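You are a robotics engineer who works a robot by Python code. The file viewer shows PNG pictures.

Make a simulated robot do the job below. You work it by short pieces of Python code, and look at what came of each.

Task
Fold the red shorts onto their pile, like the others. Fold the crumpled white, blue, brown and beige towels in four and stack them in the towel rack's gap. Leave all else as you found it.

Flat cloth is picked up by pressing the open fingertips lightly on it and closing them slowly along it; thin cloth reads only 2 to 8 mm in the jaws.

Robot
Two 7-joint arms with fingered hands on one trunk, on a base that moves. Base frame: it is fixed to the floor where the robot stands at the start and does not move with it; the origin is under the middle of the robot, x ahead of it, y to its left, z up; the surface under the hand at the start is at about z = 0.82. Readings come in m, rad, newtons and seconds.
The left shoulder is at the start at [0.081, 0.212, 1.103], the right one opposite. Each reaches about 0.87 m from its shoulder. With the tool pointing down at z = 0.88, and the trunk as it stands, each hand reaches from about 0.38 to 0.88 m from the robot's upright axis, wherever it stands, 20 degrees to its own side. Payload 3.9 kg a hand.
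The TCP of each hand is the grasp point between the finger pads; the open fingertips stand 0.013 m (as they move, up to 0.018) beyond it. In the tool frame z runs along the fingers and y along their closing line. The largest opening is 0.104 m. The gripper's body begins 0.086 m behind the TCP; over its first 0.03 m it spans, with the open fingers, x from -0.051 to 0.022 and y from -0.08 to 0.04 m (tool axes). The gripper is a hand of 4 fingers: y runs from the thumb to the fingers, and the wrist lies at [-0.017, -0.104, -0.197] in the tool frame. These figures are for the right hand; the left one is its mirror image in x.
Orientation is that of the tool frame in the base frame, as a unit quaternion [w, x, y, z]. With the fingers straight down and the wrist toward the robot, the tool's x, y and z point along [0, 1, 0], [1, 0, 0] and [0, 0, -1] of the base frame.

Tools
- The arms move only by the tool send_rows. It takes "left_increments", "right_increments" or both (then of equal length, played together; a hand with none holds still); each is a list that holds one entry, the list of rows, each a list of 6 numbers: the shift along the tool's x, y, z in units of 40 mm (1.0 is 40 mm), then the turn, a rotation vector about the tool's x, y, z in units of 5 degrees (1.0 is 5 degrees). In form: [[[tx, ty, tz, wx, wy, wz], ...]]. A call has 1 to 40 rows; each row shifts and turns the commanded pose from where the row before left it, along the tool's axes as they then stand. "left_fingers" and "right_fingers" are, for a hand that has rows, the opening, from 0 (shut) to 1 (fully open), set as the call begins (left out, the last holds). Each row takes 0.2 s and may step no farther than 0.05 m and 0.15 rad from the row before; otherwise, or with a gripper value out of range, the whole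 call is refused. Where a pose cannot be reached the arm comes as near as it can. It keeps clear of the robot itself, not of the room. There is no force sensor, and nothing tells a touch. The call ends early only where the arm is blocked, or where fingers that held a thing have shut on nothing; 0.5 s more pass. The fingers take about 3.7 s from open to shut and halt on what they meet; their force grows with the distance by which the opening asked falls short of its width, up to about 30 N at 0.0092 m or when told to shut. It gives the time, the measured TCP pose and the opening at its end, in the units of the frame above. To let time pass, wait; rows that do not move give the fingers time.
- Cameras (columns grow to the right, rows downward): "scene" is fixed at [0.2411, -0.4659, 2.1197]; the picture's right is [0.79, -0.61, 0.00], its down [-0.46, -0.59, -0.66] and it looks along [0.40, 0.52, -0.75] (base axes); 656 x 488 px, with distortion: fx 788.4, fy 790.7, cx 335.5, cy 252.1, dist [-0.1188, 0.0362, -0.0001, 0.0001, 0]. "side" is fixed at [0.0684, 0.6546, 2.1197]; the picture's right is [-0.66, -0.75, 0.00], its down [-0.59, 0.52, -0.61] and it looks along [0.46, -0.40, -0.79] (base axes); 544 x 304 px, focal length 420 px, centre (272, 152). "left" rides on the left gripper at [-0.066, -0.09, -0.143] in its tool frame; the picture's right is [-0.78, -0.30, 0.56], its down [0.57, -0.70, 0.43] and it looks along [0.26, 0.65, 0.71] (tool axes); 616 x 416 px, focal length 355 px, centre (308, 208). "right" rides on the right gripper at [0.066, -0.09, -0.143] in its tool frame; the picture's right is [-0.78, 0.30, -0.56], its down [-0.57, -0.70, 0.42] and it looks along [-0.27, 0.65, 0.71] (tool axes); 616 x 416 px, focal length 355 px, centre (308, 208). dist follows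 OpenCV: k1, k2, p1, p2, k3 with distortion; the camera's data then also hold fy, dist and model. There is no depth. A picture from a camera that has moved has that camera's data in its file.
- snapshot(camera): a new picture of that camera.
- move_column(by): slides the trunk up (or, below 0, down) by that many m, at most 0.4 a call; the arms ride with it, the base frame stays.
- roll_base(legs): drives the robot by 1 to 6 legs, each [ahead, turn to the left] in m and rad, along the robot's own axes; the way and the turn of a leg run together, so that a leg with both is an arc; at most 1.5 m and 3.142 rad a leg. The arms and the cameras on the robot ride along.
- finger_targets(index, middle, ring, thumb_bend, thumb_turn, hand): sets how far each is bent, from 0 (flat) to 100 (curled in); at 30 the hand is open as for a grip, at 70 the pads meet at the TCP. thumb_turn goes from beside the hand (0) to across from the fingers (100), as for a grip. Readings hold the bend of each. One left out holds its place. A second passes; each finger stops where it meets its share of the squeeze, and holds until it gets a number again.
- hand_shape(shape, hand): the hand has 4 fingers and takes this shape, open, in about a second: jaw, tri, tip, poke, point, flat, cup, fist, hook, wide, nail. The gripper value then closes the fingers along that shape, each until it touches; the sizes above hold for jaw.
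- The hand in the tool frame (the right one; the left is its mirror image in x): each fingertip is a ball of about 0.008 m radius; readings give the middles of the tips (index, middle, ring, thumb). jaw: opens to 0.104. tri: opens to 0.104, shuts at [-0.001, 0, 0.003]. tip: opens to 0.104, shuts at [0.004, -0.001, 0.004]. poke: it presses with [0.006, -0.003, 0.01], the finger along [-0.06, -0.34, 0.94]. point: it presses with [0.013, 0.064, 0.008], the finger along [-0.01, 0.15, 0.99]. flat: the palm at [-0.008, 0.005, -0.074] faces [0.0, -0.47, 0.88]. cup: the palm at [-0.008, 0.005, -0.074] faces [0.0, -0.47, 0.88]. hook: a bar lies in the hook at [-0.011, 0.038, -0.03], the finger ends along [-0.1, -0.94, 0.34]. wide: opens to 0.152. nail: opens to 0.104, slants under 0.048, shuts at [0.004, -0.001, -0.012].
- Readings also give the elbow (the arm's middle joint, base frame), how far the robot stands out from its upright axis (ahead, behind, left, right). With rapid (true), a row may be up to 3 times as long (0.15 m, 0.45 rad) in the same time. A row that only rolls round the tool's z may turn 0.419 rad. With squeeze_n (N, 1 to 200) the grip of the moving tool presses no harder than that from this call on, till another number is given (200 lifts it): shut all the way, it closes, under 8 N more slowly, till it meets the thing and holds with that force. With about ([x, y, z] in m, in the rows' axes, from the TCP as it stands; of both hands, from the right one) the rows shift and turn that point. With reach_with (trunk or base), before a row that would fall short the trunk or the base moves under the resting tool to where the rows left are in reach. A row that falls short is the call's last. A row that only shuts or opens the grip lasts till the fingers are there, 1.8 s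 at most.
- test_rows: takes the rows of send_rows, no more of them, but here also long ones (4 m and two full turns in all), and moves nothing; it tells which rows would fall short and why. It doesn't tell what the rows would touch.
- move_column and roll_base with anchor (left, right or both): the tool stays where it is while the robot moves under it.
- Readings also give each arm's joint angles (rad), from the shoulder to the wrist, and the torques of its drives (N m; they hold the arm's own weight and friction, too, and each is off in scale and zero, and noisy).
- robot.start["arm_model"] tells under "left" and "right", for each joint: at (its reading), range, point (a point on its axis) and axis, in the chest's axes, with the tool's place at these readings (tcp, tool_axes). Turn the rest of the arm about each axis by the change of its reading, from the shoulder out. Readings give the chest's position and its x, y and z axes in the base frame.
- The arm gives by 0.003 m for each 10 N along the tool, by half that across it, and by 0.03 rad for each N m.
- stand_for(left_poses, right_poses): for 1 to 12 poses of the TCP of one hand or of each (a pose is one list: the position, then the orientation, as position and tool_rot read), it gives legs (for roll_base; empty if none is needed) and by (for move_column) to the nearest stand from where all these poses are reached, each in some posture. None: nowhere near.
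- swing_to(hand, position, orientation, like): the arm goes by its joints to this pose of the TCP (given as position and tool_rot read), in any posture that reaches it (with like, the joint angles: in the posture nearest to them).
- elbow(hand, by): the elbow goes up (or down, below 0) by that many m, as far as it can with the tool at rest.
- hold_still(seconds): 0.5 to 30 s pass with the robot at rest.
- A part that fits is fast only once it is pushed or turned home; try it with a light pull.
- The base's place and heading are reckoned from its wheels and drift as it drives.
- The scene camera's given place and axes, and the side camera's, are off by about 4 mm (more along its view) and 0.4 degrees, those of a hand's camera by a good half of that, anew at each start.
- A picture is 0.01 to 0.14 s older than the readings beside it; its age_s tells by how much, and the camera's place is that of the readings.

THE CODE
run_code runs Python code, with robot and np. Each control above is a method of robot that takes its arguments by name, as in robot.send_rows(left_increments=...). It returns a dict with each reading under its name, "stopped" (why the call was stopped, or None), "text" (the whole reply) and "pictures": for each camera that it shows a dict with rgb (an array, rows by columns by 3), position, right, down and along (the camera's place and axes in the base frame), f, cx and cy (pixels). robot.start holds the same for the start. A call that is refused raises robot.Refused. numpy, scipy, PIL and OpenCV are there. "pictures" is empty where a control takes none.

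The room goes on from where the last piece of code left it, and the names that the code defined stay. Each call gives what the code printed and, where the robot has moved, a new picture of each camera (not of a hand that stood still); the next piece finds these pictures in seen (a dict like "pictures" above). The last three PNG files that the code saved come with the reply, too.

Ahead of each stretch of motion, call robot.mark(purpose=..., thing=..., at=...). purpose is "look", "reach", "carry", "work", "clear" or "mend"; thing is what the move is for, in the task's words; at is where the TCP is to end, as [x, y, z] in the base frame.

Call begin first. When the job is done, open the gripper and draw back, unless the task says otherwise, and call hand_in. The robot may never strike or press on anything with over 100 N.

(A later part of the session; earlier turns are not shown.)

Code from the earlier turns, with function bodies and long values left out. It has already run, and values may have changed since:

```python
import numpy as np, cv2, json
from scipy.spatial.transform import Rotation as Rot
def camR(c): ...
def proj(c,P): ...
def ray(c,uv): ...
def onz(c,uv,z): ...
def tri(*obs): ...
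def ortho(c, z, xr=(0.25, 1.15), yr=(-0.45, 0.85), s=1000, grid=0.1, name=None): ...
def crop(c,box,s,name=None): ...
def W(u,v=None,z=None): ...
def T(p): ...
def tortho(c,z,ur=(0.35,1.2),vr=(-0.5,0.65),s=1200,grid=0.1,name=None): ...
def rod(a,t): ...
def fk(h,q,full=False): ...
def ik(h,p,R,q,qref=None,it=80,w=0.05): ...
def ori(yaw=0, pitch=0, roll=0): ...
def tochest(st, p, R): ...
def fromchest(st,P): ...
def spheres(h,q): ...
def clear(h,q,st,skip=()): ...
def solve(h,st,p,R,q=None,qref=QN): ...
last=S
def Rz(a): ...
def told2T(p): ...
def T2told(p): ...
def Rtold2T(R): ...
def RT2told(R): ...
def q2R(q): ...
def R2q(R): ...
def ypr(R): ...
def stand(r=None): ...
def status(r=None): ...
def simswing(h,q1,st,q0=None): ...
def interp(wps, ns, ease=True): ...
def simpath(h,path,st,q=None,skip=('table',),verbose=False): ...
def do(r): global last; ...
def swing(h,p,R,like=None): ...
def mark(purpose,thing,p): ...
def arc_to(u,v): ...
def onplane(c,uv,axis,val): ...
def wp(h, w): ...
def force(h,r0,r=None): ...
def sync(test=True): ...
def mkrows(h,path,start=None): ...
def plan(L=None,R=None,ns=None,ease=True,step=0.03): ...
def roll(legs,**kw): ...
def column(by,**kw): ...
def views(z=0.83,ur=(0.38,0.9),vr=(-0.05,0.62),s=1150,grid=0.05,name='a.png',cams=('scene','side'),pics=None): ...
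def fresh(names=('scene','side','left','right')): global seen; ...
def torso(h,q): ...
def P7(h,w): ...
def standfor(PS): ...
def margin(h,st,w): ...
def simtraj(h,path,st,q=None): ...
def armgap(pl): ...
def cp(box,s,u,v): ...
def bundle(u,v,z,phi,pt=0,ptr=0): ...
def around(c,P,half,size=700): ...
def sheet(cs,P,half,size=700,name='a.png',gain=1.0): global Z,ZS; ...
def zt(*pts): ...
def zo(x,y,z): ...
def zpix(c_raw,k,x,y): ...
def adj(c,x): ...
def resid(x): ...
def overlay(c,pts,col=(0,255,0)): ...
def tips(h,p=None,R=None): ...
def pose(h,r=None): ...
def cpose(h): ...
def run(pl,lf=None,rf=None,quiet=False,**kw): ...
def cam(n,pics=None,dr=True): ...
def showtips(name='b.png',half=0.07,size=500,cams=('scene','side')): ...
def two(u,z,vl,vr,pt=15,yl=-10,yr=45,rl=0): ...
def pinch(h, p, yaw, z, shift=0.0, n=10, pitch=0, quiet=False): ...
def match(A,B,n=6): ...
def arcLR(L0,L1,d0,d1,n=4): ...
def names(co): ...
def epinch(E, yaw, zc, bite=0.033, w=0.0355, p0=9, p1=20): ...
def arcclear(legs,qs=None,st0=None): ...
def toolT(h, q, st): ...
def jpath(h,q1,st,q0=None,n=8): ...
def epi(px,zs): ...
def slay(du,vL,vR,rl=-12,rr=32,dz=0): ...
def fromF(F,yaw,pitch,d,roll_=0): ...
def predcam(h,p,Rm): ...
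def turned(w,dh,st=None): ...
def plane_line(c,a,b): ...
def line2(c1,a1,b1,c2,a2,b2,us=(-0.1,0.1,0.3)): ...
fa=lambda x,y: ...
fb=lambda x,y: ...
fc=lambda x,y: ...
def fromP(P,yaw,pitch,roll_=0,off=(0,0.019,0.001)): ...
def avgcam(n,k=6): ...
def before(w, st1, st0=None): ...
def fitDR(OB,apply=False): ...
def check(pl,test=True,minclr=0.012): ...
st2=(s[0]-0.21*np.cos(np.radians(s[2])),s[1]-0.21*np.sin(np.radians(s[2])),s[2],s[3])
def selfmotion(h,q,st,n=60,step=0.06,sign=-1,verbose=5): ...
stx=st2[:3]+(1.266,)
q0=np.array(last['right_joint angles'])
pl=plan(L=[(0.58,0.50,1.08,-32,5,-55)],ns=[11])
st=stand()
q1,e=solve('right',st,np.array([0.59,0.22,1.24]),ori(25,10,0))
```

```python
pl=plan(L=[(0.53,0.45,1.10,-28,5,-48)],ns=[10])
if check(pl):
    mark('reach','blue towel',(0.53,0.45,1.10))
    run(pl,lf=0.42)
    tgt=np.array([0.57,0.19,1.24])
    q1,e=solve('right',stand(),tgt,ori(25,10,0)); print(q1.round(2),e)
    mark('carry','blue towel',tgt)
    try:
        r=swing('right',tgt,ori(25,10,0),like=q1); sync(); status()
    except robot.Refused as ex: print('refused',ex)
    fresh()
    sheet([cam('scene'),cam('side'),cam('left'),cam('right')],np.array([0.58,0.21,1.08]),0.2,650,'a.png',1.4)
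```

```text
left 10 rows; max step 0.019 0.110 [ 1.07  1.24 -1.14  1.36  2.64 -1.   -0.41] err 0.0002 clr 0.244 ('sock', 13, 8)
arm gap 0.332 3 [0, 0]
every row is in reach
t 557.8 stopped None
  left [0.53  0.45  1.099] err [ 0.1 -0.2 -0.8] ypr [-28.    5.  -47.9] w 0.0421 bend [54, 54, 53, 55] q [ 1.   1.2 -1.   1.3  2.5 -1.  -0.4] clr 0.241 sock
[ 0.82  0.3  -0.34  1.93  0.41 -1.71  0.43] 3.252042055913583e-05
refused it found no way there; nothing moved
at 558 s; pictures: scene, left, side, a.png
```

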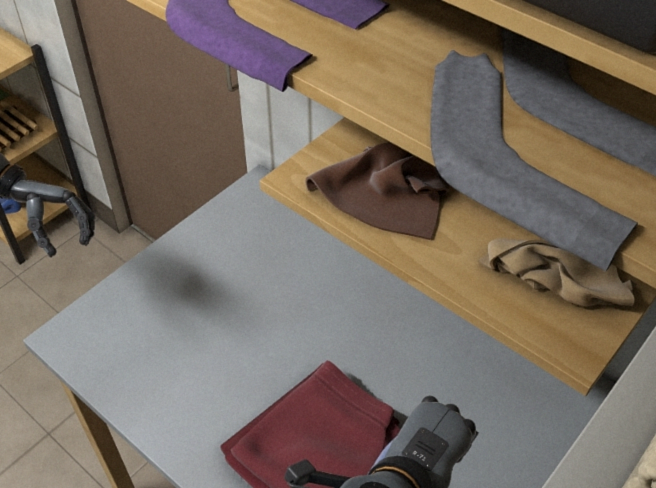

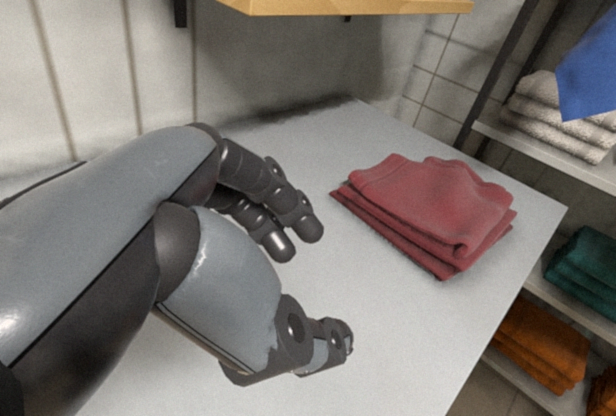

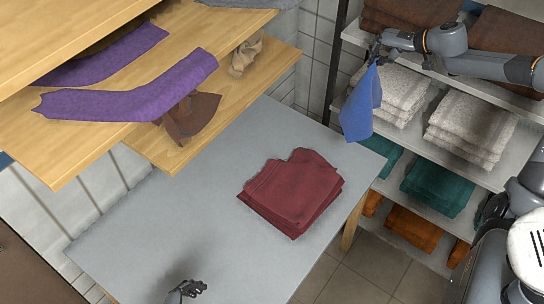

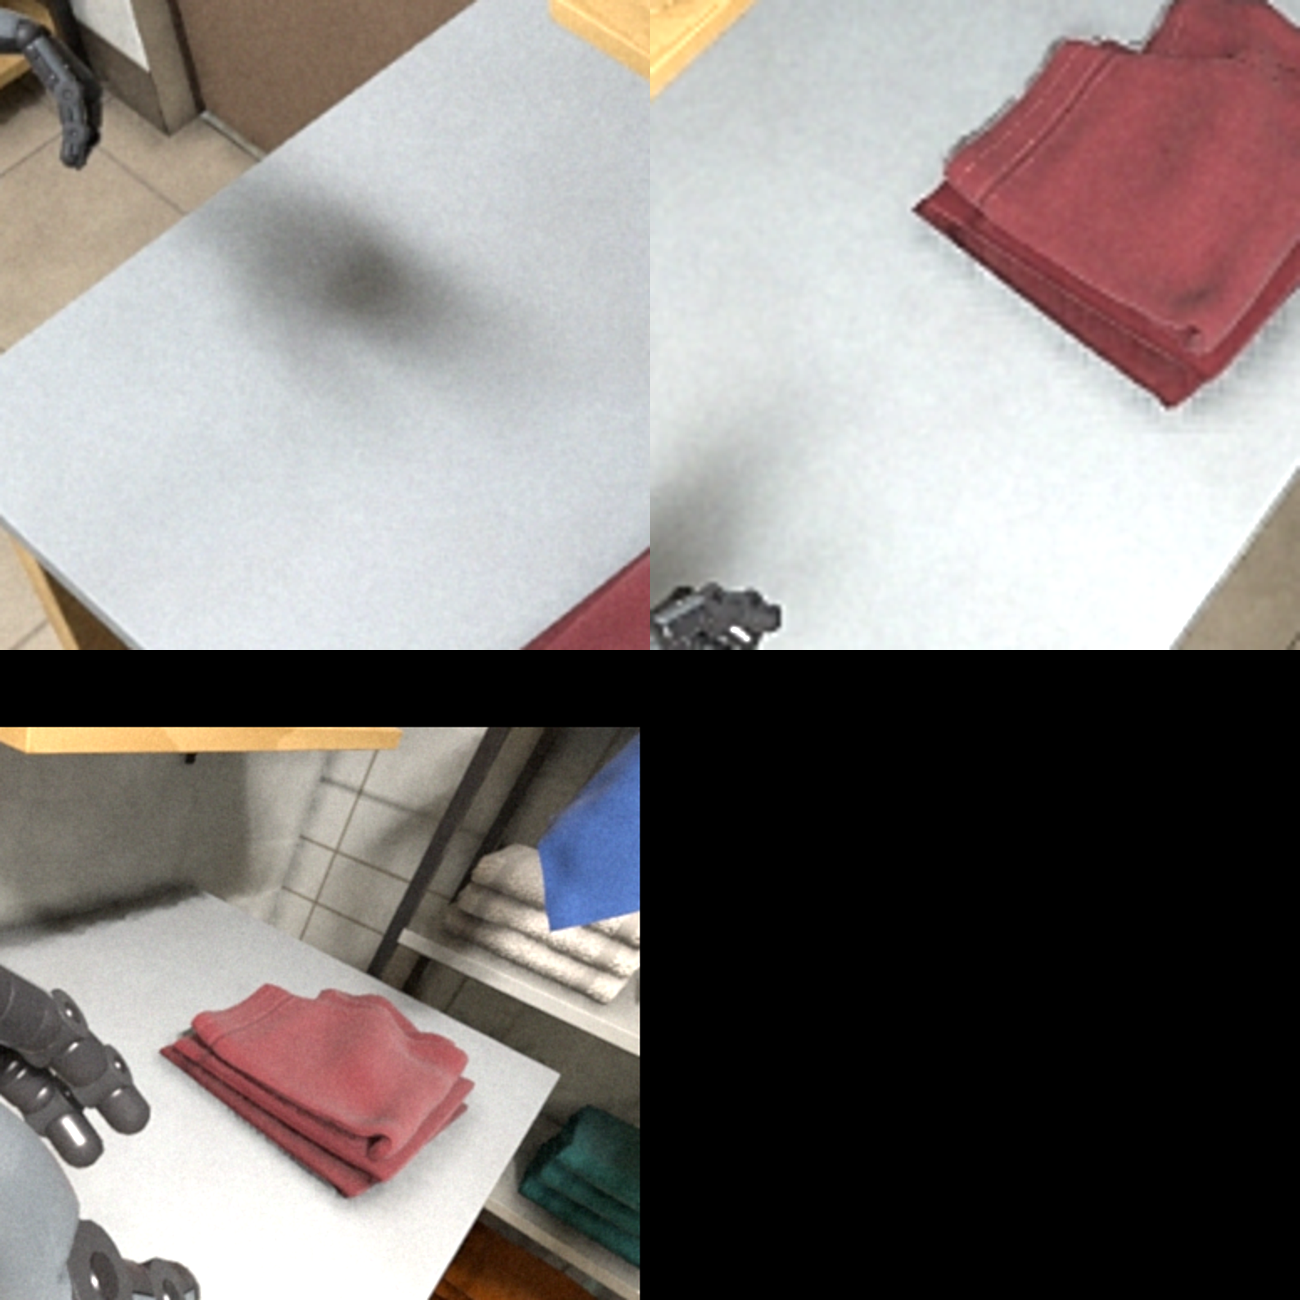

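```python
def jstats(h,q1,st,q0=None,n=12):
    q0=np.array(last[h+'_joint angles']) if q0 is None else q0
    P=[];c=9
    for t in np.linspace(0,1,n+1):
        q=q0*(1-t)+q1*t; p=fk(h,q)[0]; P.append(np.array([st[0],st[1],st[3]])+Rz(st[2])@p); c=min(c,clear(h,q,st)[0])
    P=np.array(P); d=P[-1]-P[0]; d/=np.linalg.norm(d); off=np.linalg.norm((P-P[0])-np.outer((P-P[0])@d,d),axis=1).max()
    return 'minz %.3f sag %.3f off %.3f clr %.3f'%(P[:,2].min(),min(P[0,2],P[-1,2])-P[:,2].min(),off,c)
st=stand()
for z in (1.22,1.25):
  for pit in (10,20):
    for q2 in (0.45,0.9,1.3):
        qr=np.array([0.6,q2,-0.7,1.8,0.6,-1.0,0.9])
        q1,e=solve('right',st,np.array([0.57,0.19,z]),ori(25,pit,0),q=qr,qref=qr); print(z,pit,q1.round(2),round(e,4),jstats('right',q1,st))
```

```text
1.22 10 [ 0.91  0.7  -0.61  2.    0.69 -1.47  0.73] 0.0 minz 1.164 sag 0.056 off 0.147 clr 0.109
1.22 10 [ 0.98  0.82 -0.72  2.02  0.77 -1.39  0.82] 0.0 minz 1.171 sag 0.049 off 0.140 clr 0.109
1.22 10 [ 1.04  0.9  -0.8   2.03  0.82 -1.32  0.88] 0.0 minz 1.175 sag 0.045 off 0.135 clr 0.109
1.22 20 [ 0.79  0.72 -0.61  2.09  0.51 -1.33  0.77] 0.0 minz 1.150 sag 0.070 off 0.147 clr 0.109
1.22 20 [ 0.87  0.86 -0.72  2.11  0.57 -1.25  0.88] 0.0 minz 1.158 sag 0.062 off 0.140 clr 0.109
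1.22 20 [ 0.93  0.94 -0.8   2.12  0.6  -1.19  0.96] 0.0 minz 1.164 sag 0.056 off 0.134 clr 0.109
1.25 10 [ 0.97  0.7  -0.58  1.98  0.74 -1.52  0.73] 0.0 minz 1.188 sag 0.062 off 0.145 clr 0.109
1.25 10 [ 1.04  0.83 -0.69  2.    0.83 -1.43  0.81] 0.0 minz 1.194 sag 0.056 off 0.138 clr 0.109
1.25 10 [ 1.1   0.91 -0.77  2.01  0.89 -1.36  0.86] 0.0 minz 1.199 sag 0.051 off 0.133 clr 0.109
1.25 20 [ 0.85  0.73 -0.58  2.09  0.57 -1.38  0.76] 0.0 minz 1.174 sag 0.076 off 0.144 clr 0.109
1.25 20 [ 0.93  0.87 -0.69  2.11  0.64 -1.29  0.87] 0.0 minz 1.181 sag 0.069 off 0.137 clr 0.109
1.25 20 [ 0.99  0.95 -0.77  2.12  0.68 -1.23  0.94] 0.0 minz 1.188 sag 0.062 off 0.131 clr 0.109
at 558 s; pictures: none, as the robot has not moved
```

```python
tgt=np.array([0.57,0.19,1.24]); Rt=ori(25,3,0)
qr=np.array([1.1,1.5,-1.0,1.9,0.9,-1.1,1.0])
q1,e=solve('right',st,tgt,Rt,q=qr,qref=qr); print(q1.round(2),round(e,4),jstats('right',q1,st))
mark('carry','blue towel',tgt)
try:
    r=swing('right',tgt,Rt,like=q1); sync(); status()
    fresh()
    sheet([cam('scene'),cam('side'),cam('left'),cam('right')],np.array([0.58,0.21,1.08]),0.2,650,'a.png',1.4)
except robot.Refused as ex: print('refused',ex)
```

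```text
[ 1.35  1.02 -1.04  1.95  1.13 -1.26  0.92] 0.0 minz 1.207 sag 0.033 off 0.130 clr 0.109
refused it found no way there; nothing moved
at 558 s; pictures: scene, side
```

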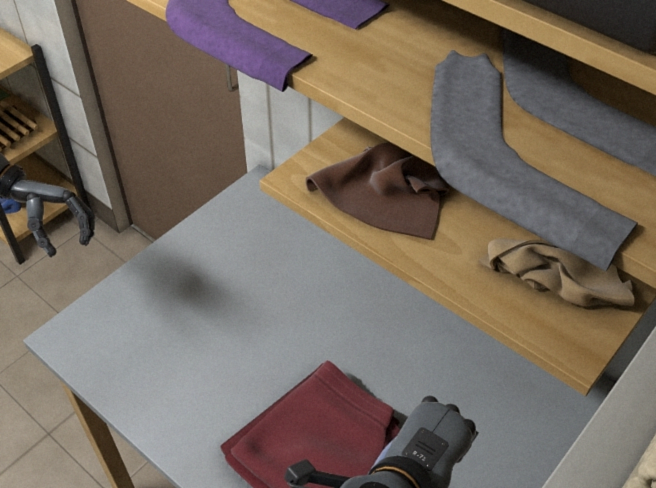

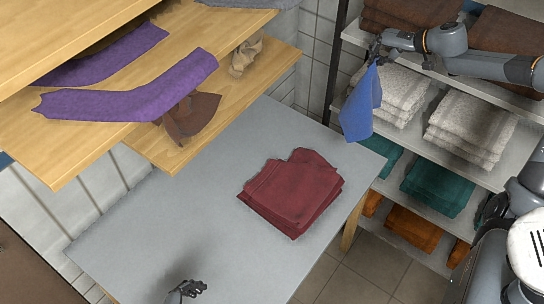

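```python
for R_ in ([(0.55,-0.24,1.25,5,0,0),(0.57,0.0,1.22,15,-3,0),(0.57,0.19,1.22,25,3,0)],
           [(0.60,-0.22,1.24,-10,5,0),(0.61,0.0,1.22,0,0,0),(0.57,0.19,1.22,25,3,0)]):
    pl=plan(R=R_,ns=[6,8,8])
    q=np.array(last['right_joint angles'])
    for i,(p,Rm) in enumerate(pl['right']):
        pc,Rc=tochest(st,p,Rm); q,e=ik('right',pc,Rc,q,None,it=30)
        if i%3==0: print(i,p.round(2),q.round(2),round(e,4),clear('right',q,st))
    print(check(pl))
```

```text
0 [ 0.53 -0.31  1.31] [ 0.17  2.54 -0.81  1.81  0.69  0.42  1.61] 0.0034 (np.float64(0.118), 'rack3', 15)
3 [ 0.54 -0.27  1.27] [-0.11  2.54 -0.55  1.62  0.18  0.54  2.18] 0.0018 (np.float64(0.144), 'stackB', 13)
6 [ 0.55 -0.22  1.24] [-0.26  2.54 -0.33  1.58 -0.1   0.58  2.5 ] 0.0005 (np.float64(0.166), 'sock', 18)
9 [ 0.56 -0.13  1.23] [-0.38  2.54 -0.05  1.61 -0.36  0.57  2.8 ] 0.0009 (np.float64(0.166), 'sock', 18)
12 [ 0.57 -0.03  1.22] [-0.53  2.54  0.24  1.61 -0.52  0.56  2.97] 0.0206 (np.float64(0.166), 'sock', 18)
15 [0.57 0.06 1.22] [-0.57  2.54  0.33  1.64 -0.47  0.49  2.97] 0.0682 (np.float64(0.157), 'sock', 18)
18 [0.57 0.14 1.22] [-0.57  2.54  0.38  1.68 -0.39  0.36  2.97] 0.1305 (np.float64(0.142), 'sock', 18)
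21 [0.57 0.19 1.22] [-0.58  2.54  0.41  1.7  -0.32  0.28  2.97] 0.1751 (np.float64(0.13), 'sock', 19)
right 22 rows; max step 0.035 0.092 [-0.58  2.54  0.41  1.7  -0.32  0.28  2.97] err 0.1751 clr 0.118 ('rack3', 15, 0)
arm gap 0.333 0 [0, 0]
right hand would fall short: row 13, 14, 15, 16, 17, 18, 19, 20, 22 (row 13: joint 2, 7 at its end (1 is at the shoulder); short by 0.021 m and 0.017 rad; another posture of the arm reaches the last pose; with reach_with the robot looks for a place from which the rows are in reach)
False
0 [ 0.54 -0.3   1.31] [ 0.16  2.54 -0.79  1.83  0.74  0.36  1.58] 0.0028 (np.float64(0.126), 'rack3', 15)
3 [ 0.58 -0.26  1.26] [-0.24  2.54 -0.41  1.63  0.08  0.32  2.49] 0.0149 (np.float64(0.154), 'sock', 20)
6 [ 0.6  -0.2   1.24] [-0.45  2.54 -0.15  1.51 -0.31  0.42  2.97] 0.0279 (np.float64(0.16), 'sock', 18)
9 [ 0.61 -0.12  1.23] [-0.49  2.54 -0.07  1.59 -0.24  0.39  2.97] 0.0704 (np.float64(0.177), 'sock', 18)
12 [ 0.61 -0.03  1.22] [-0.52  2.54  0.02  1.64 -0.17  0.35  2.97] 0.1106 (np.float64(0.174), 'sock', 18)
15 [0.6  0.06 1.22] [-0.53  2.54  0.13  1.68 -0.16  0.31  2.97] 0.1424 (np.float64(0.157), 'sock', 18)
18 [0.58 0.14 1.22] [-0.54  2.54  0.29  1.7  -0.25  0.29  2.97] 0.161 (np.float64(0.138), 'sock', 18)
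21 [0.57 0.19 1.22] [-0.58  2.54  0.41  1.7  -0.32  0.28  2.97] 0.1751 (np.float64(0.13), 'sock', 19)
right 22 rows; max step 0.030 0.092 [-0.58  2.54  0.41  1.7  -0.32  0.28  2.97] err 0.1751 clr 0.126 ('rack3', 15, 0)
arm gap 0.333 0 [0, 0]
right hand would fall short: row 7, 8, 9, 10, 11, 12, 13, 14, 16 (row 7: joint 2, 7 at its end (1 is at the shoulder); short by 0.019 m and 0.017 rad; another posture of the arm reaches the last pose; with reach_with the robot looks for a place from which the rows are in reach)
False
at 558 s; pictures: scene, side
```

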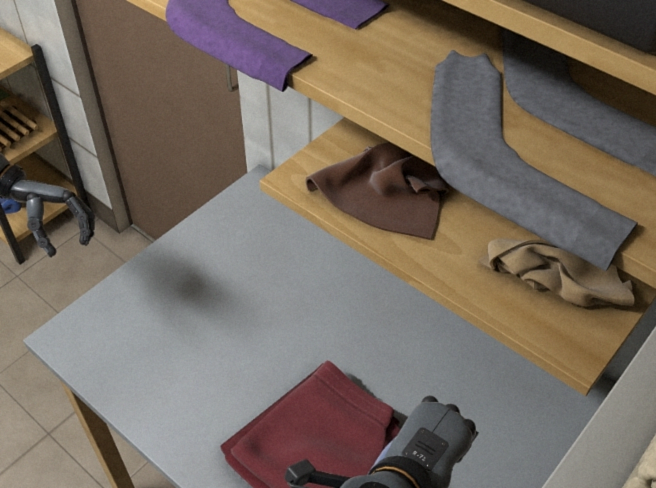

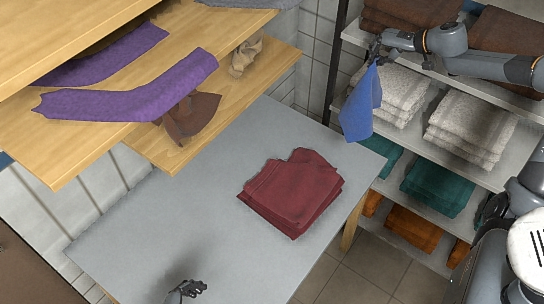

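```python
q0=np.array(last['right_joint angles'])
qh=0.45*q0+0.55*q1
P_,R__=fk('right',qh)[:2]; tgt2=np.array([st[0],st[1],st[3]])+Rz(st[2])@P_; Rt2=Rz(st[2])@R__
print(qh.round(2),tgt2.round(3),ypr(Rt2).round(1),jstats('right',qh,st))
mark('carry','blue towel',tgt2)
try:
    r=swing('right',tgt2,Rt2,like=qh); sync(); status()
except robot.Refused as ex: print('refused',ex)
```

```text
[ 0.84  1.71 -0.95  1.9   0.99 -0.51  1.17] [ 0.647 -0.144  1.211] [-7.2 19.1 15.7] minz 1.211 sag 0.000 off 0.047 clr 0.109
refused it found no way there; nothing moved
at 558 s; pictures: scene, side
```

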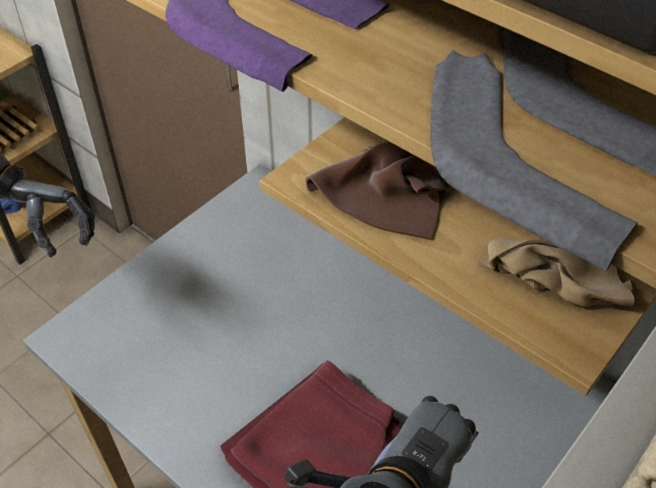

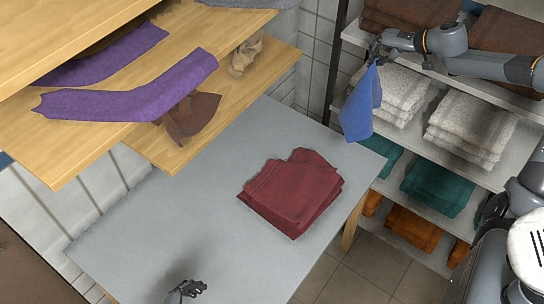

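```python
def fkT(h,q,st):
    P_,R__=fk(h,q)[:2]; return np.array([st[0],st[1],st[3]])+Rz(st[2])@P_, Rz(st[2])@R__
def simq(h,path,st,q=None):
    q=np.array(last[h+'_joint angles']) if q is None else q; em=0; Q=[]
    for p,Rm in path:
        pc,Rc=tochest(st,p,Rm); q,e=ik(h,pc,Rc,q,None,it=30); em=max(em,e); Q.append(q)
    return np.array(Q),em
path=[fkT('right',q0*(1-t)+q1*t,st) for t in np.linspace(0,1,25)[1:]]
Q,em=simq('right',path,st); print(em); print(Q[::3].round(2))
rng_=np.random.default_rng(0); best=[]
import time; t0=time.time()
while time.time()-t0<40:
    w1=(rng_.uniform(0.5,0.66),rng_.uniform(-0.34,-0.2),rng_.uniform(1.17,1.32),rng_.uniform(-30,40),rng_.uniform(-15,30),rng_.uniform(-10,35))
    w2=(0.60,-0.05,1.21,w1[3]/2+10,w1[4]/2+2,w1[5]/2)
    pa=plan(R=[w1,w2,(0.57,0.19,1.22,25,3,0)],ns=[6,7,7])['right']
    Q,em=simq('right',pa,st)
    if em<0.004 and Q[-1][5]<0: best.append((np.abs(np.diff(Q,axis=0)).max(),w1,Q[-1]))
best.sort(key=lambda b:b[0]); print(len(best))
for b in best[:10]: print(round(b[0],2),np.round(b[1],2),b[2].round(2))
```

```text
0.00019093223461069707
[[ 0.24  2.49 -0.85  1.84  0.86  0.35  1.43]
 [ 0.38  2.31 -0.86  1.86  0.93  0.14  1.33]
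 [ 0.54  2.11 -0.9   1.87  0.91 -0.07  1.31]
 [ 0.55  1.91 -0.79  1.88  0.97 -0.29  1.23]
 [ 0.67  1.69 -0.76  1.89  1.   -0.54  1.12]
 [ 0.83  1.48 -0.79  1.9   1.02 -0.77  1.05]
 [ 1.01  1.29 -0.86  1.92  1.04 -0.98  0.99]
 [ 1.18  1.11 -0.93  1.93  1.07 -1.18  0.93]]
34
0.17 [ 0.54 -0.27  1.19 22.45 27.88 -7.57] [ 1.33  1.03 -1.07  1.96  1.09 -1.23  0.94]
0.17 [ 0.56 -0.31  1.21 -0.61 28.3  10.65] [ 1.29  1.01 -1.03  1.96  1.07 -1.25  0.92]
0.18 [  0.62  -0.23   1.23 -25.97  16.07  33.3 ] [ 1.17  0.92 -0.88  1.95  1.   -1.36  0.86]
0.18 [  0.54  -0.24   1.2  -18.99  13.47  19.73] [ 1.18  0.93 -0.89  1.95  1.01 -1.35  0.87]
0.18 [ 0.61 -0.23  1.3  -2.93 29.11 -3.72] [ 1.14  0.89 -0.83  1.94  0.97 -1.39  0.84]
0.19 [  0.51  -0.33   1.18 -17.8   18.78  19.93] [ 1.28  1.   -1.    1.96  1.06 -1.27  0.91]
0.2 [ 0.53 -0.22  1.25  3.91 25.45 -6.13] [ 1.35  1.04 -1.1   1.96  1.1  -1.21  0.95]
0.21 [ 0.51 -0.26  1.27 -7.54 26.2  -3.05] [ 1.34  1.03 -1.09  1.96  1.1  -1.22  0.94]
0.23 [  0.61  -0.28   1.24 -16.08  26.83  -1.02] [ 1.17  0.92 -0.87  1.95  1.   -1.36  0.86]
0.23 [ 0.52 -0.31  1.17 18.18 29.54 -5.88] [ 1.53  1.11 -1.31  1.98  1.18 -1.08  1.  ]
at 558 s; pictures: none, as the robot has not moved
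```

```python
def jrows(h,q1,n,st=None):
    st=st or stand(); q0=np.array(last[h+'_joint angles']); p0,R0_=cpose(h); pa,Ra_=fkT(h,q0,st); out=[]
    for k in range(1,n+1):
        s=k/n; t=0.5*s+0.5*(3*s*s-2*s**3); p,Rm=fkT(h,q0*(1-t)+q1*t,st)
        rv=Rot.from_matrix(R0_@Ra_.T).as_rotvec()*(1-t)
        out.append((p+(p0-pa)*(1-t),Rot.from_rotvec(rv).as_matrix()@Rm))
    return out
pl={'right':jrows('right',q1,22)}
if check(pl):
    mark('carry','blue towel',tgt)
    run(pl)
    fresh()
    sheet([cam('scene'),cam('side'),cam('left'),cam('right')],np.array([0.58,0.21,1.08]),0.2,650,'a.png',1.4)
```

```text
right 22 rows; max step 0.042 0.074 [ 1.3   0.99 -0.97  1.94  1.1  -1.31  0.89] err 0.0002 clr 0.112 ('rack3', 15, 0)
arm gap 0.276 21 [20, 20]
every row is in reach
t 563.0 stopped None
  right [0.57  0.19  1.239] err [-0.4 -0.1 -1.2] ypr [24.9  3.  -0. ] w 0.0 bend [70, 70, 71, 69] q [ 1.3  1.  -0.9  1.9  1.1 -1.3  0.9] clr 0.157 sock
at 564 s; pictures: scene, right, side, a.png
```

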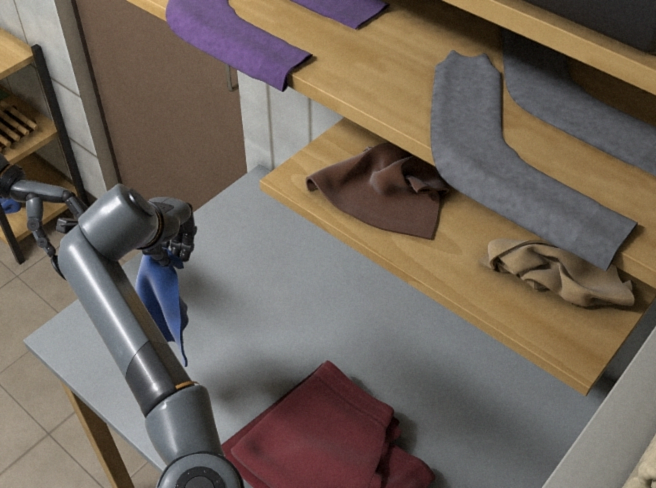

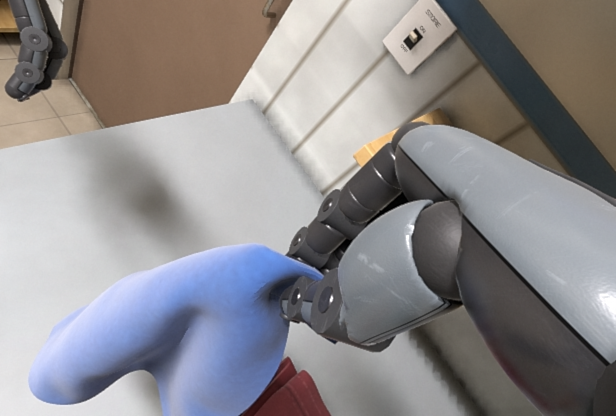

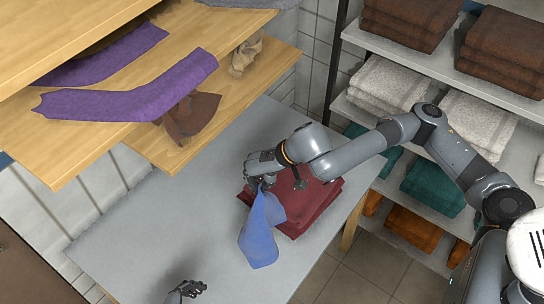

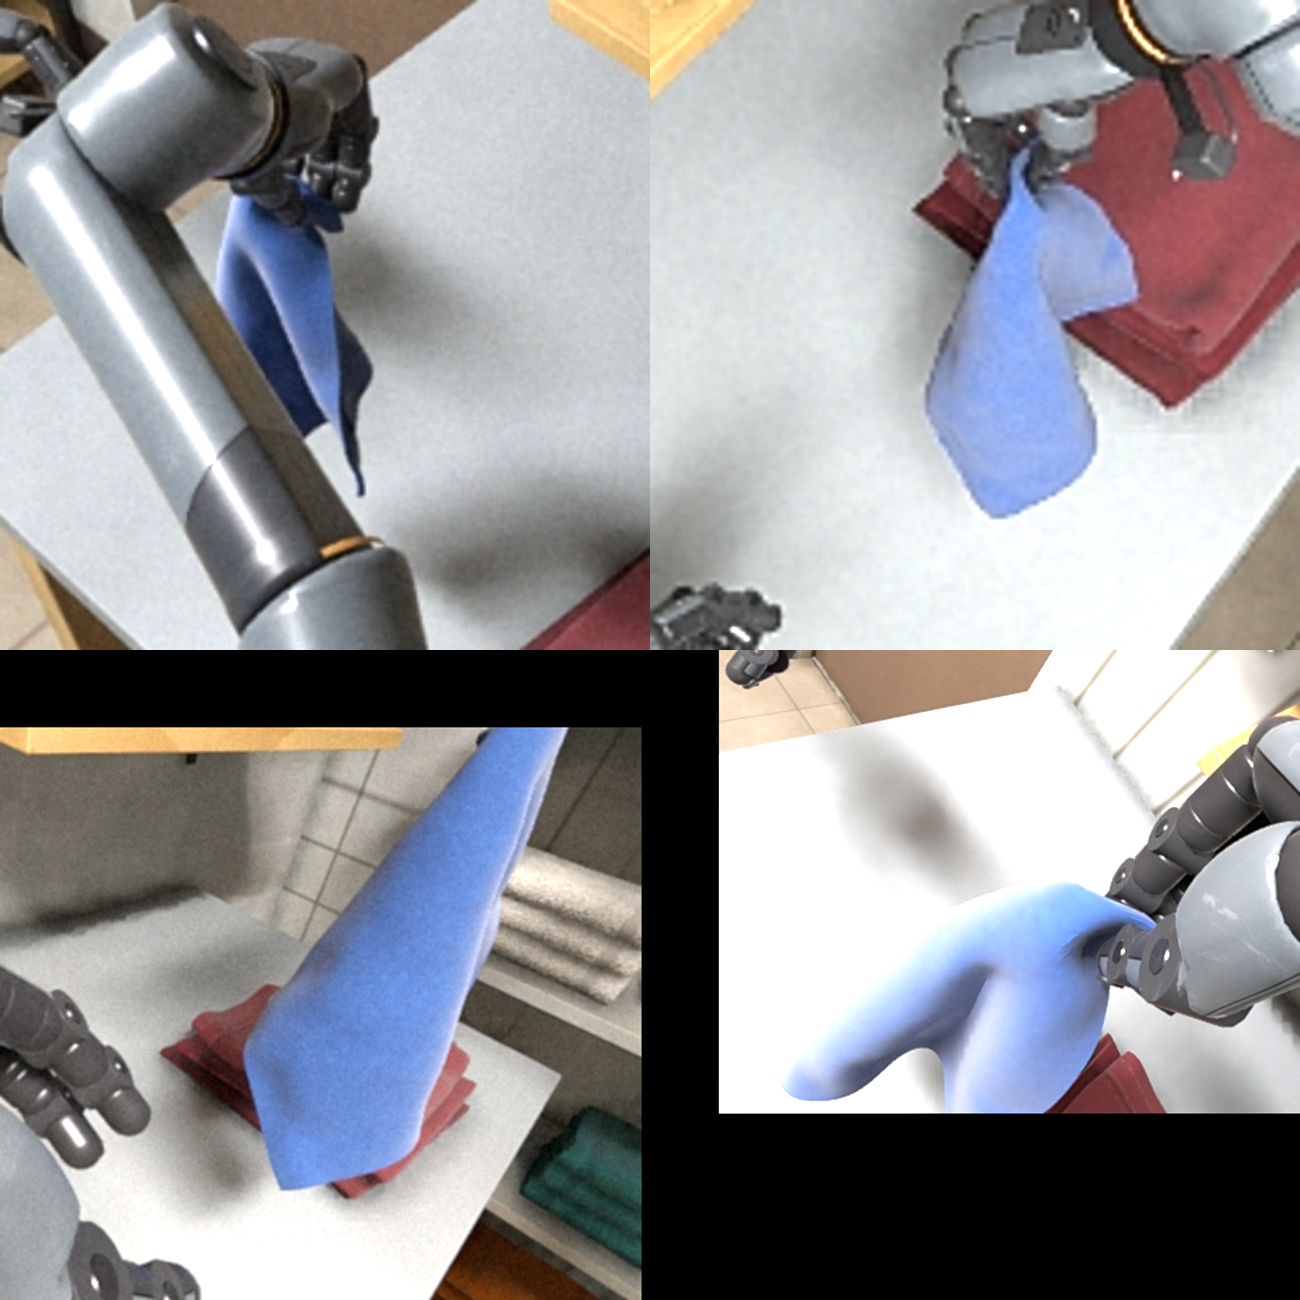

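```python
print('L2',zt((995,517),(283,1188)))
print('L1?',zt((1137,295),(362,495)))
print('bulge',zt((927,405),(245,1055)),zt((1093,450),(415,1145)))
sheet([avgcam('scene',6),avgcam('side',6)],np.array([0.55,0.18,1.08]),0.14,750,'a.png',1.9)
```

```text
L2 (array([0.532, 0.264, 0.963]), array([0.001, 0.001]))
L1? (array([0.522, 0.121, 1.052]), array([0.002, 0.002]))
bulge (array([0.594, 0.25 , 1.025]), array([0.001, 0.001])) (array([0.49 , 0.208, 1.009]), array([0.005, 0.005]))
at 566 s; pictures: a.png
```

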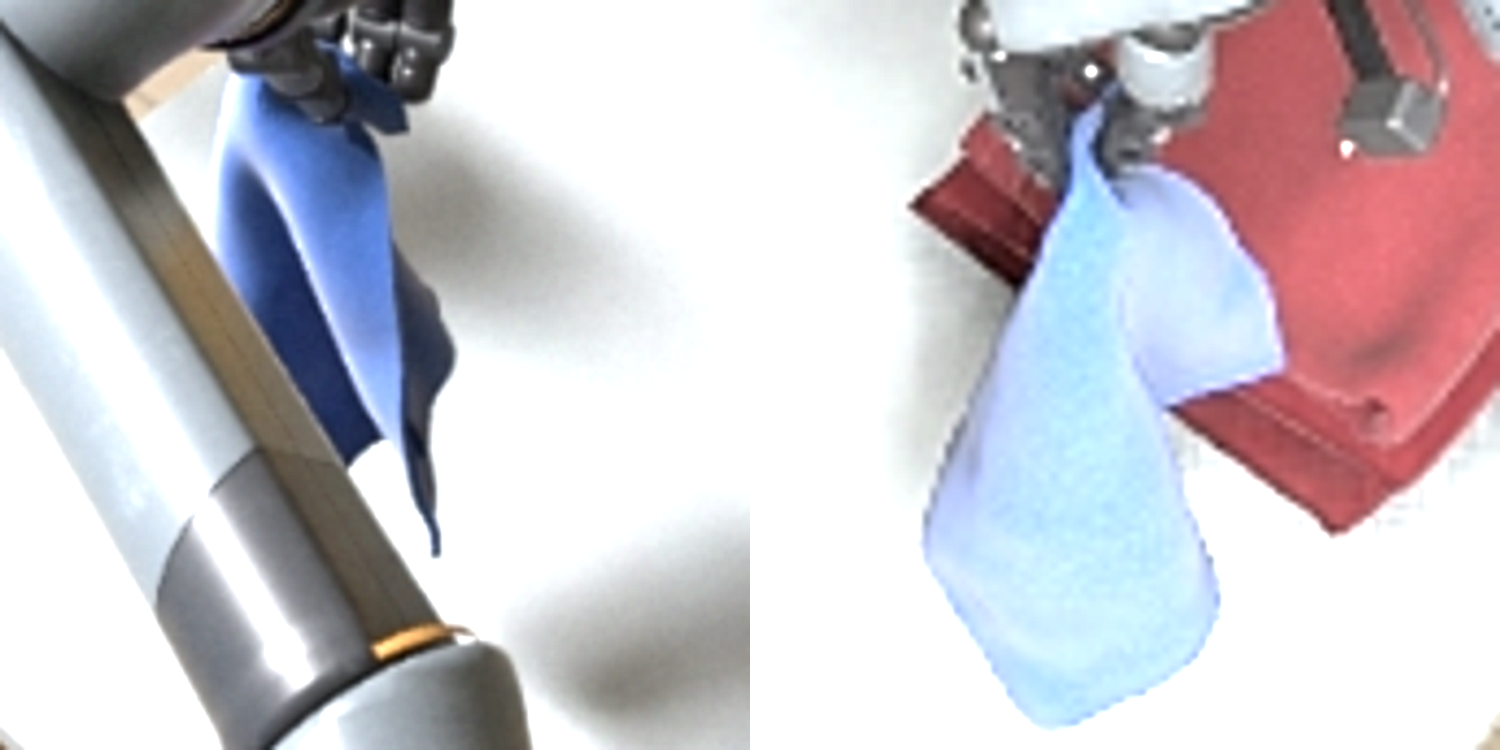

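```python
st=stand(); qR=np.array(last['right_joint angles']); qL=np.array(last['left_joint angles'])
for v in (0.05,0.12,0.19):
    for yaw in (-55,-75,-95):
        pa=plan(R=[(0.60,v,1.22,yaw,8,0)],ns=[14])['right']; Q,em=simq('right',pa,st); print('R',v,yaw,Q[-1].round(2),round(em,4))
for w in [(0.545,0.16,1.05,55,0,-65),(0.545,0.16,1.05,35,0,-65),(0.47,0.25,1.09,35,0,-60)]:
    q,e=solve('left',st,*wp('left',w)); print('L',w,q.round(2),round(e,4),jstats('left',q,st))
    pa=plan(L=[w],ns=[14])['left']; Q,em=simq('left',pa,st); print('   direct',Q[-1].round(2),round(em,4))
```

```text
R 0.05 -55 [ 1.46  0.95 -1.26  1.77  0.98 -1.98  2.03] 0.0014
R 0.05 -75 [ 1.76  0.85 -1.59  1.57  1.35 -1.98  2.36] 0.0012
R 0.05 -95 [ 1.92  0.68 -1.84  1.3   1.71 -1.98  2.56] 0.0016
R 0.12 -55 [ 1.6   0.77 -1.36  1.64  1.08 -1.98  2.12] 0.0013
R 0.12 -75 [ 1.83  0.64 -1.64  1.41  1.45 -1.98  2.4 ] 0.0015
R 0.12 -95 [ 1.97  0.44 -1.9   1.07  1.83 -1.98  2.55] 0.0014
R 0.19 -55 [ 1.68  0.56 -1.41  1.45  1.13 -1.98  2.16] 0.0015
R 0.19 -75 [ 1.88  0.4  -1.67  1.15  1.51 -1.98  2.39] 0.0016
R 0.19 -95 [ 1.98  0.07 -2.09  0.61  2.01 -1.98  2.4 ] 0.008
L (0.545, 0.16, 1.05, 55, 0, -65) [ 0.14 -0.1  -0.77  1.6  -0.96 -0.95  2.35] 0.0002 minz 0.845 sag 0.205 off 0.227 clr 0.041
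   direct [ 0.49  0.29 -0.82  1.87  2.68  1.26 -0.79] 0.1324
L (0.545, 0.16, 1.05, 35, 0, -65) [-0.07 -0.37 -0.5   1.74 -0.42 -0.62  1.34] 0.0002 minz 0.889 sag 0.161 off 0.178 clr 0.073
   direct [ 0.76  0.65 -1.02  1.89  2.83  0.94 -0.66] 0.1035
L (0.47, 0.25, 1.09, 35, 0, -60) [-0.24 -0.17 -0.55  2.21 -0.25 -0.92  1.19] 0.0001 minz 0.898 sag 0.192 off 0.196 clr 0.079
   direct [ 1.7   1.03 -1.91  2.34  2.83  1.12  0.1 ] 0.1457
at 566 s; pictures: none, as the robot has not moved
```

```python
wR=(0.585,0.215,1.28,85,3,0)
pa=plan(R=[wR],ns=[12])['right']; Q,em=simq('right',pa,st); print('R',Q[-1].round(2),em,clear('right',Q[-1],st))
for w in [(0.50,0.32,1.0,-5,-10,-105),(0.51,0.225,1.03,-5,-15,-112)]:
    for qr in (np.array([0.6,0.3,0.0,1.5,1.9,-1.0,-0.3]),qL):
        q,e=solve('left',st,*wp('left',w),q=qL,qref=qr); print('L',w,q.round(2),round(e,4),jstats('left',q,st),clear('left',q,st))
    pa=plan(L=[w],ns=[14])['left']; Q,em=simq('left',pa,st); print('   direct',Q[-1].round(2),round(em,4))
pl=plan(L=[(0.50,0.35,1.01,-5,-8,-102)],R=[wR],ns=[13]); print(check(pl))
```

```text
R [ 1.39  0.75 -0.74  1.38  1.78 -1.42 -0.48] 1.75379013291029e-05 (np.float64(0.067), 'sock', 15)
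L (0.5, 0.32, 1.0, -5, -10, -105) [ 0.15  0.37 -0.14  1.43  2.11 -0.95  0.18] 0.0 minz 1.000 sag 0.000 off 0.037 clr 0.071 (np.float64(0.071), 'table', 15)
L (0.5, 0.32, 1.0, -5, -10, -105) [ 0.35  0.73 -0.61  1.33  2.83 -0.79 -0.19] 0.0002 minz 1.000 sag 0.000 off 0.010 clr 0.073 (np.float64(0.073), 'table', 15)
   direct [ 0.35  0.73 -0.61  1.33  2.83 -0.79 -0.19] 0.0002
L (0.51, 0.225, 1.03, -5, -15, -112) [ 0.17  0.33 -0.34  1.56  2.12 -0.66  0.32] 0.0001 minz 1.027 sag 0.003 off 0.021 clr 0.089 (np.float64(0.089), 'table', 15)
L (0.51, 0.225, 1.03, -5, -15, -112) [ 0.38  0.61 -0.67  1.46  2.83 -0.54 -0.1 ] 0.0001 minz 1.030 sag 0.000 off 0.012 clr 0.092 (np.float64(0.092), 'table', 15)
   direct [ 0.38  0.61 -0.67  1.46  2.83 -0.54 -0.1 ] 0.0002
left 13 rows; max step 0.014 0.106 [ 0.36  0.8  -0.59  1.33  2.83 -0.83 -0.19] err 0.0002 clr 0.254 ('sock', 13, 0)
right 13 rows; max step 0.005 0.105 [ 1.39  0.75 -0.74  1.38  1.78 -1.42 -0.48] err 0.0 clr 0.067 ('sock', 15, 12)
arm gap 0.271 0 [20, 20]
every row is in reach
True
at 566 s; pictures: scene, side
```

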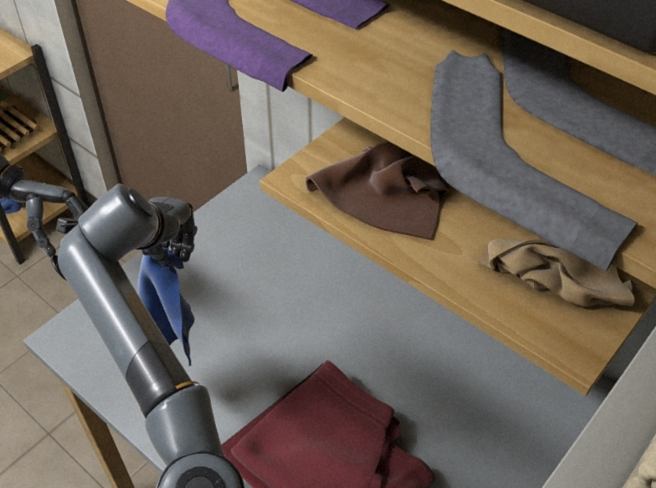

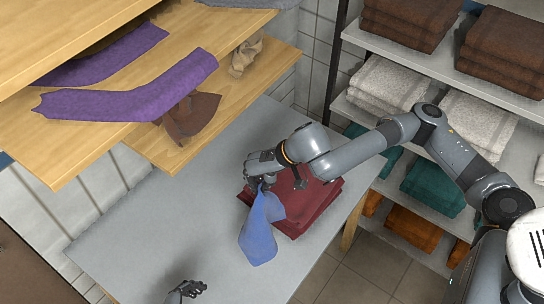

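```python
mark('reach','blue towel',(0.50,0.35,1.01))
run(pl)
time.sleep(2.5)
fresh()
sheet([cam('scene'),cam('side'),cam('left'),cam('right')],np.array([0.53,0.22,1.08]),0.16,700,'a.png',1.5)
```

```text
t 569.3 stopped None
  left [0.5  0.35 1.01] err [-0.3  0.2 -0.3] ypr [  -5.1   -7.9 -101.9] w 0.0421 bend [54, 54, 53, 55] q [ 0.3  0.6 -0.3  1.4  2.4 -0.9  0. ] clr 0.328 low
  right [0.585 0.215 1.279] err [-0.2  0.4 -0.6] ypr [85.2  3.   0.1] w 0.0 bend [70, 70, 71, 69] q [ 1.4  0.7 -0.7  1.4  1.8 -1.4 -0.5] clr 0.068 sock
at 571 s; pictures: scene, right, left, side, a.png
```

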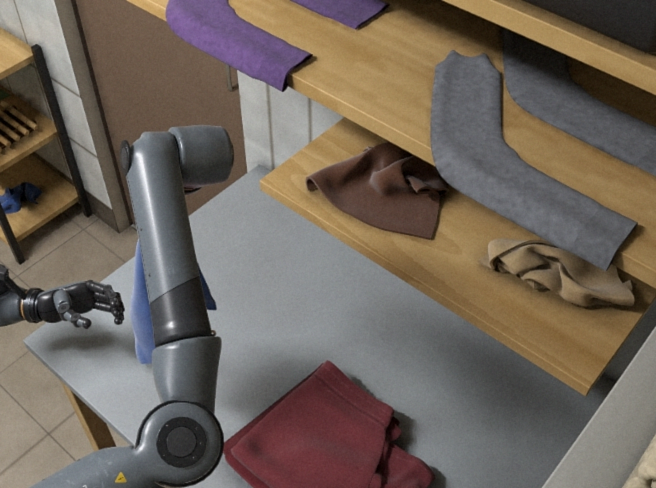

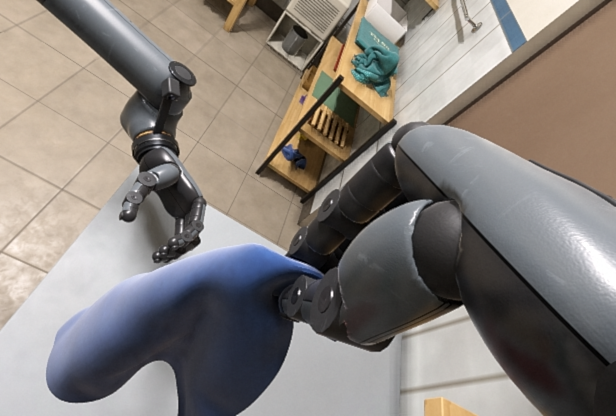

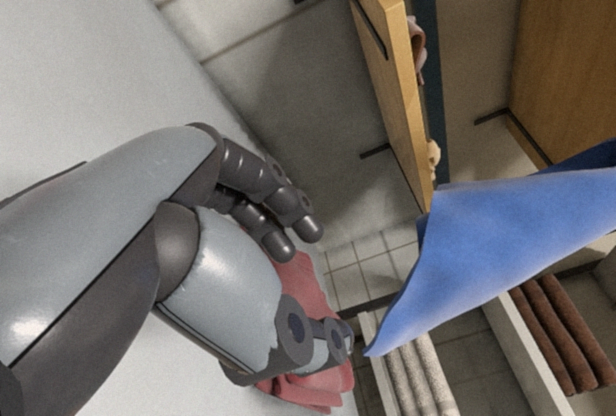

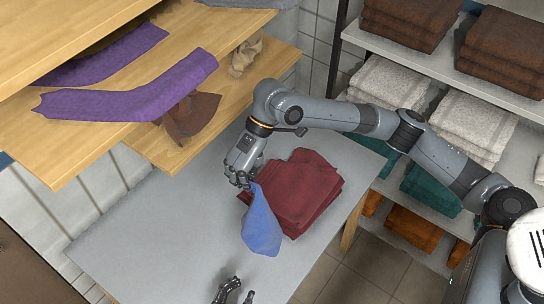

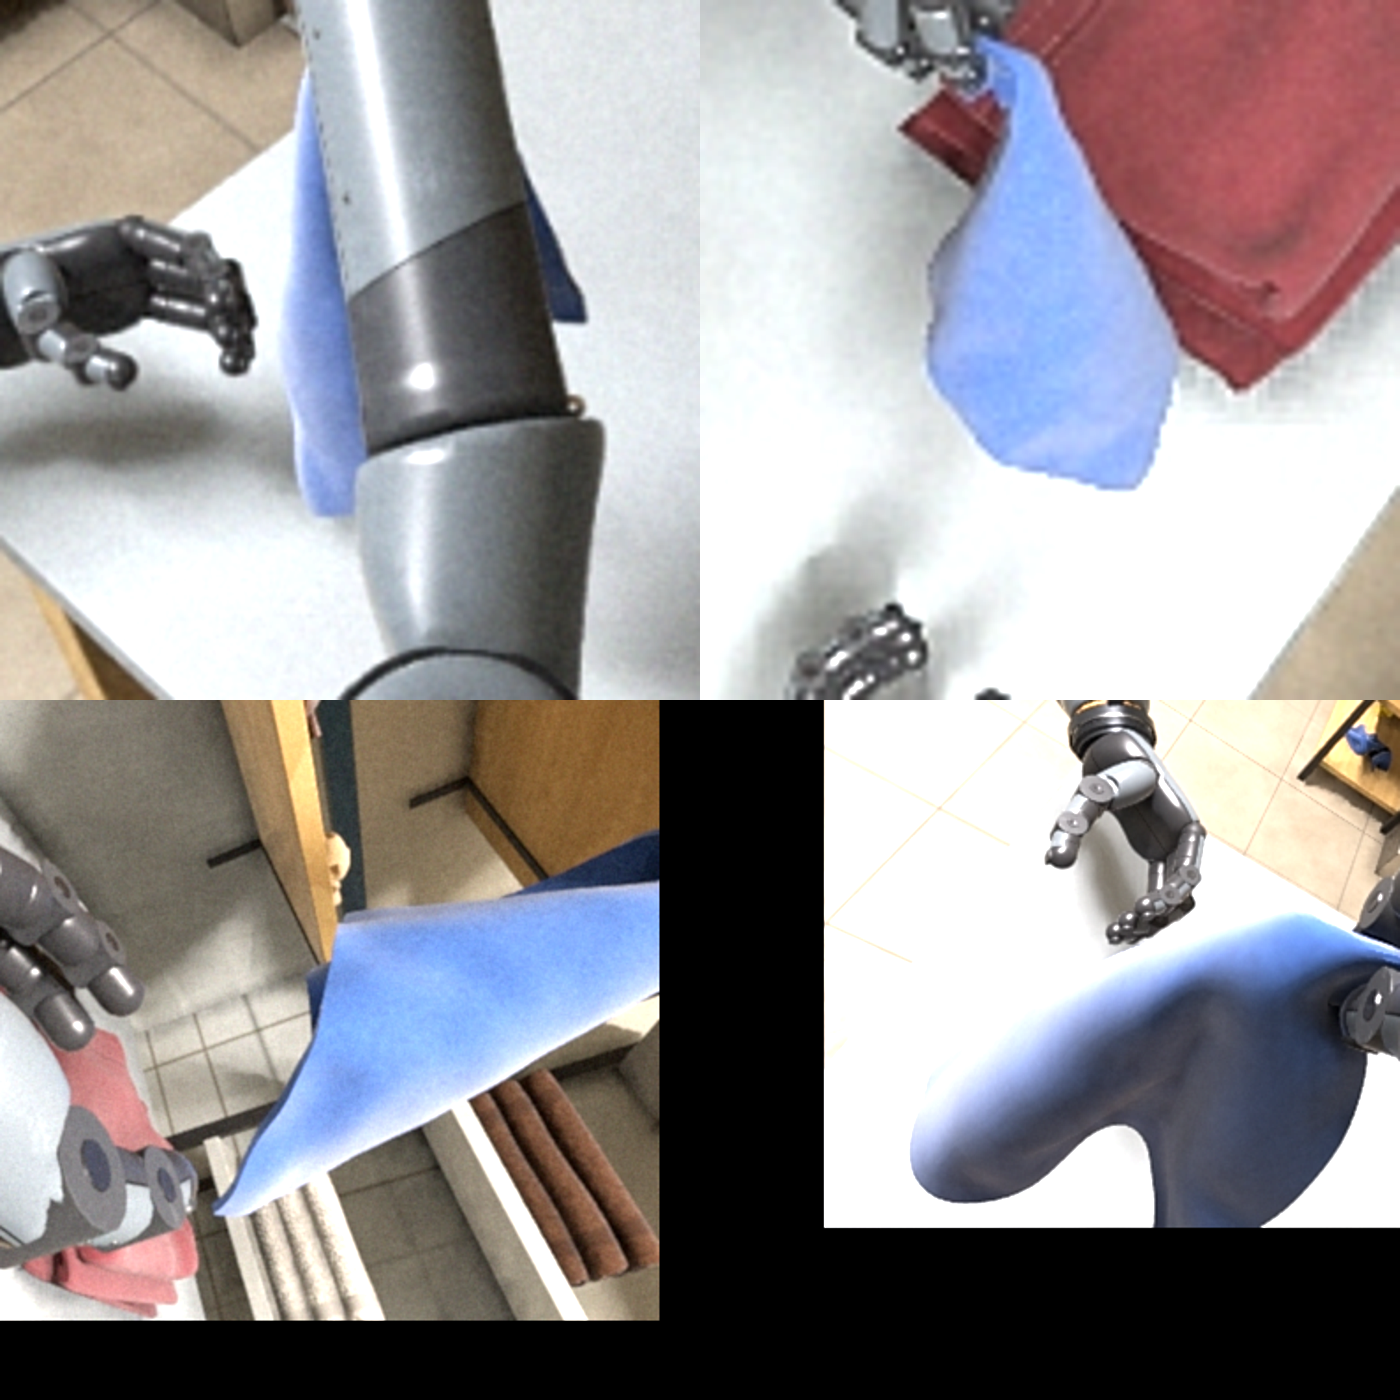

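```python
print('L2',zt((1140,487),(216,1213),(315,515)), zt((1140,487),(216,1213)), zt((216,1213),(315,515)))
print('edge left'); match([(216,1213),(250,1150),(295,1075),(335,935)],[(1140,487),(1060,478),(1000,462),(960,420),(928,375)],3)
print('edge right'); match([(315,515),(335,515),(355,512)],[(1140,487),(1160,440),(1175,380)],3)
```

```text
L2 (array([0.484, 0.219, 0.999]), array([0.001, 0.003, 0.002])) (array([0.483, 0.219, 0.999]), array([0.002, 0.002])) (array([0.484, 0.219, 0.999]), array([0.002, 0.002]))
edge left
[ 216. 1213.] [1140.  487.] (array([0.483, 0.219, 0.999]), array([0.002, 0.002]))
[ 233. 1182.] [1120.  485.] (array([0.49 , 0.228, 1.011]), array([0., 0.]))
[ 250. 1150.] [1093.  482.] (array([0.498, 0.239, 1.024]), array([0., 0.]))
[ 250. 1150.] [1093.  482.] (array([0.498, 0.239, 1.024]), array([0., 0.]))
[ 272. 1112.] [1063.  478.] (array([0.506, 0.251, 1.039]), array([0., 0.]))
[ 295. 1075.] [1035.  471.] (array([0.514, 0.261, 1.053]), array([0., 0.]))
[ 295. 1075.] [1035.  471.] (array([0.514, 0.261, 1.053]), array([0., 0.]))
[ 315. 1005.] [983. 444.] (array([0.536, 0.27 , 1.071]), array([0., 0.]))
[335. 935.] [937. 388.] (array([0.563, 0.268, 1.09 ]), array([0., 0.]))
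edge right
[315. 515.] [1142.  481.] (array([0.485, 0.217, 1.003]), array([0., 0.]))
[325. 515.] [1151.  462.] (array([0.486, 0.209, 1.009]), array([0., 0.]))
[335. 515.] [1159.  442.] (array([0.487, 0.201, 1.016]), array([0., 0.]))
[335. 515.] [1159.  442.] (array([0.487, 0.201, 1.016]), array([0., 0.]))
[345. 514.] [1164.  425.] (array([0.489, 0.195, 1.021]), array([0., 0.]))
[355. 512.] [1168.  408.] (array([0.491, 0.189, 1.026]), array([0., 0.]))
at 571 s; pictures: none, as the robot has not moved
```

```python
G=np.array([0.497,0.216,1.029]); o=(-9,-18,-118); Rg=ori(*o); print(Rg.round(2))
a=G-0.06*Rg[:,2]
pl=plan(L=[(*a,*o),(*G,*o)],ns=[6,5])
if check(pl):
    mark('reach','blue towel',G)
    run(pl)
    fresh()
    sheet([cam('scene'),cam('side'),cam('left'),cam('right')],G,0.08,600,'a.png',1.5)
```

```text
[[-0.34  0.94  0.01]
 [-0.42 -0.15 -0.89]
 [-0.84 -0.31  0.45]]
left 11 rows; max step 0.016 0.074 [ 0.24  0.45 -0.49  1.51  2.48 -0.61  0.19] err 0.0002 clr 0.302 ('low', 20, 10)
arm gap 0.314 10 [21, 20]
every row is in reach
t 573.2 stopped None
  left [0.497 0.216 1.029] err [-0.4 -0.2 -0.2] ypr [  -8.8  -17.9 -117.7] w 0.0421 bend [54, 54, 53, 55] q [ 0.2  0.4 -0.4  1.5  2.4 -0.7  0.2] clr 0.295 low
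at 573 s; pictures: scene, left, side, a.png
```

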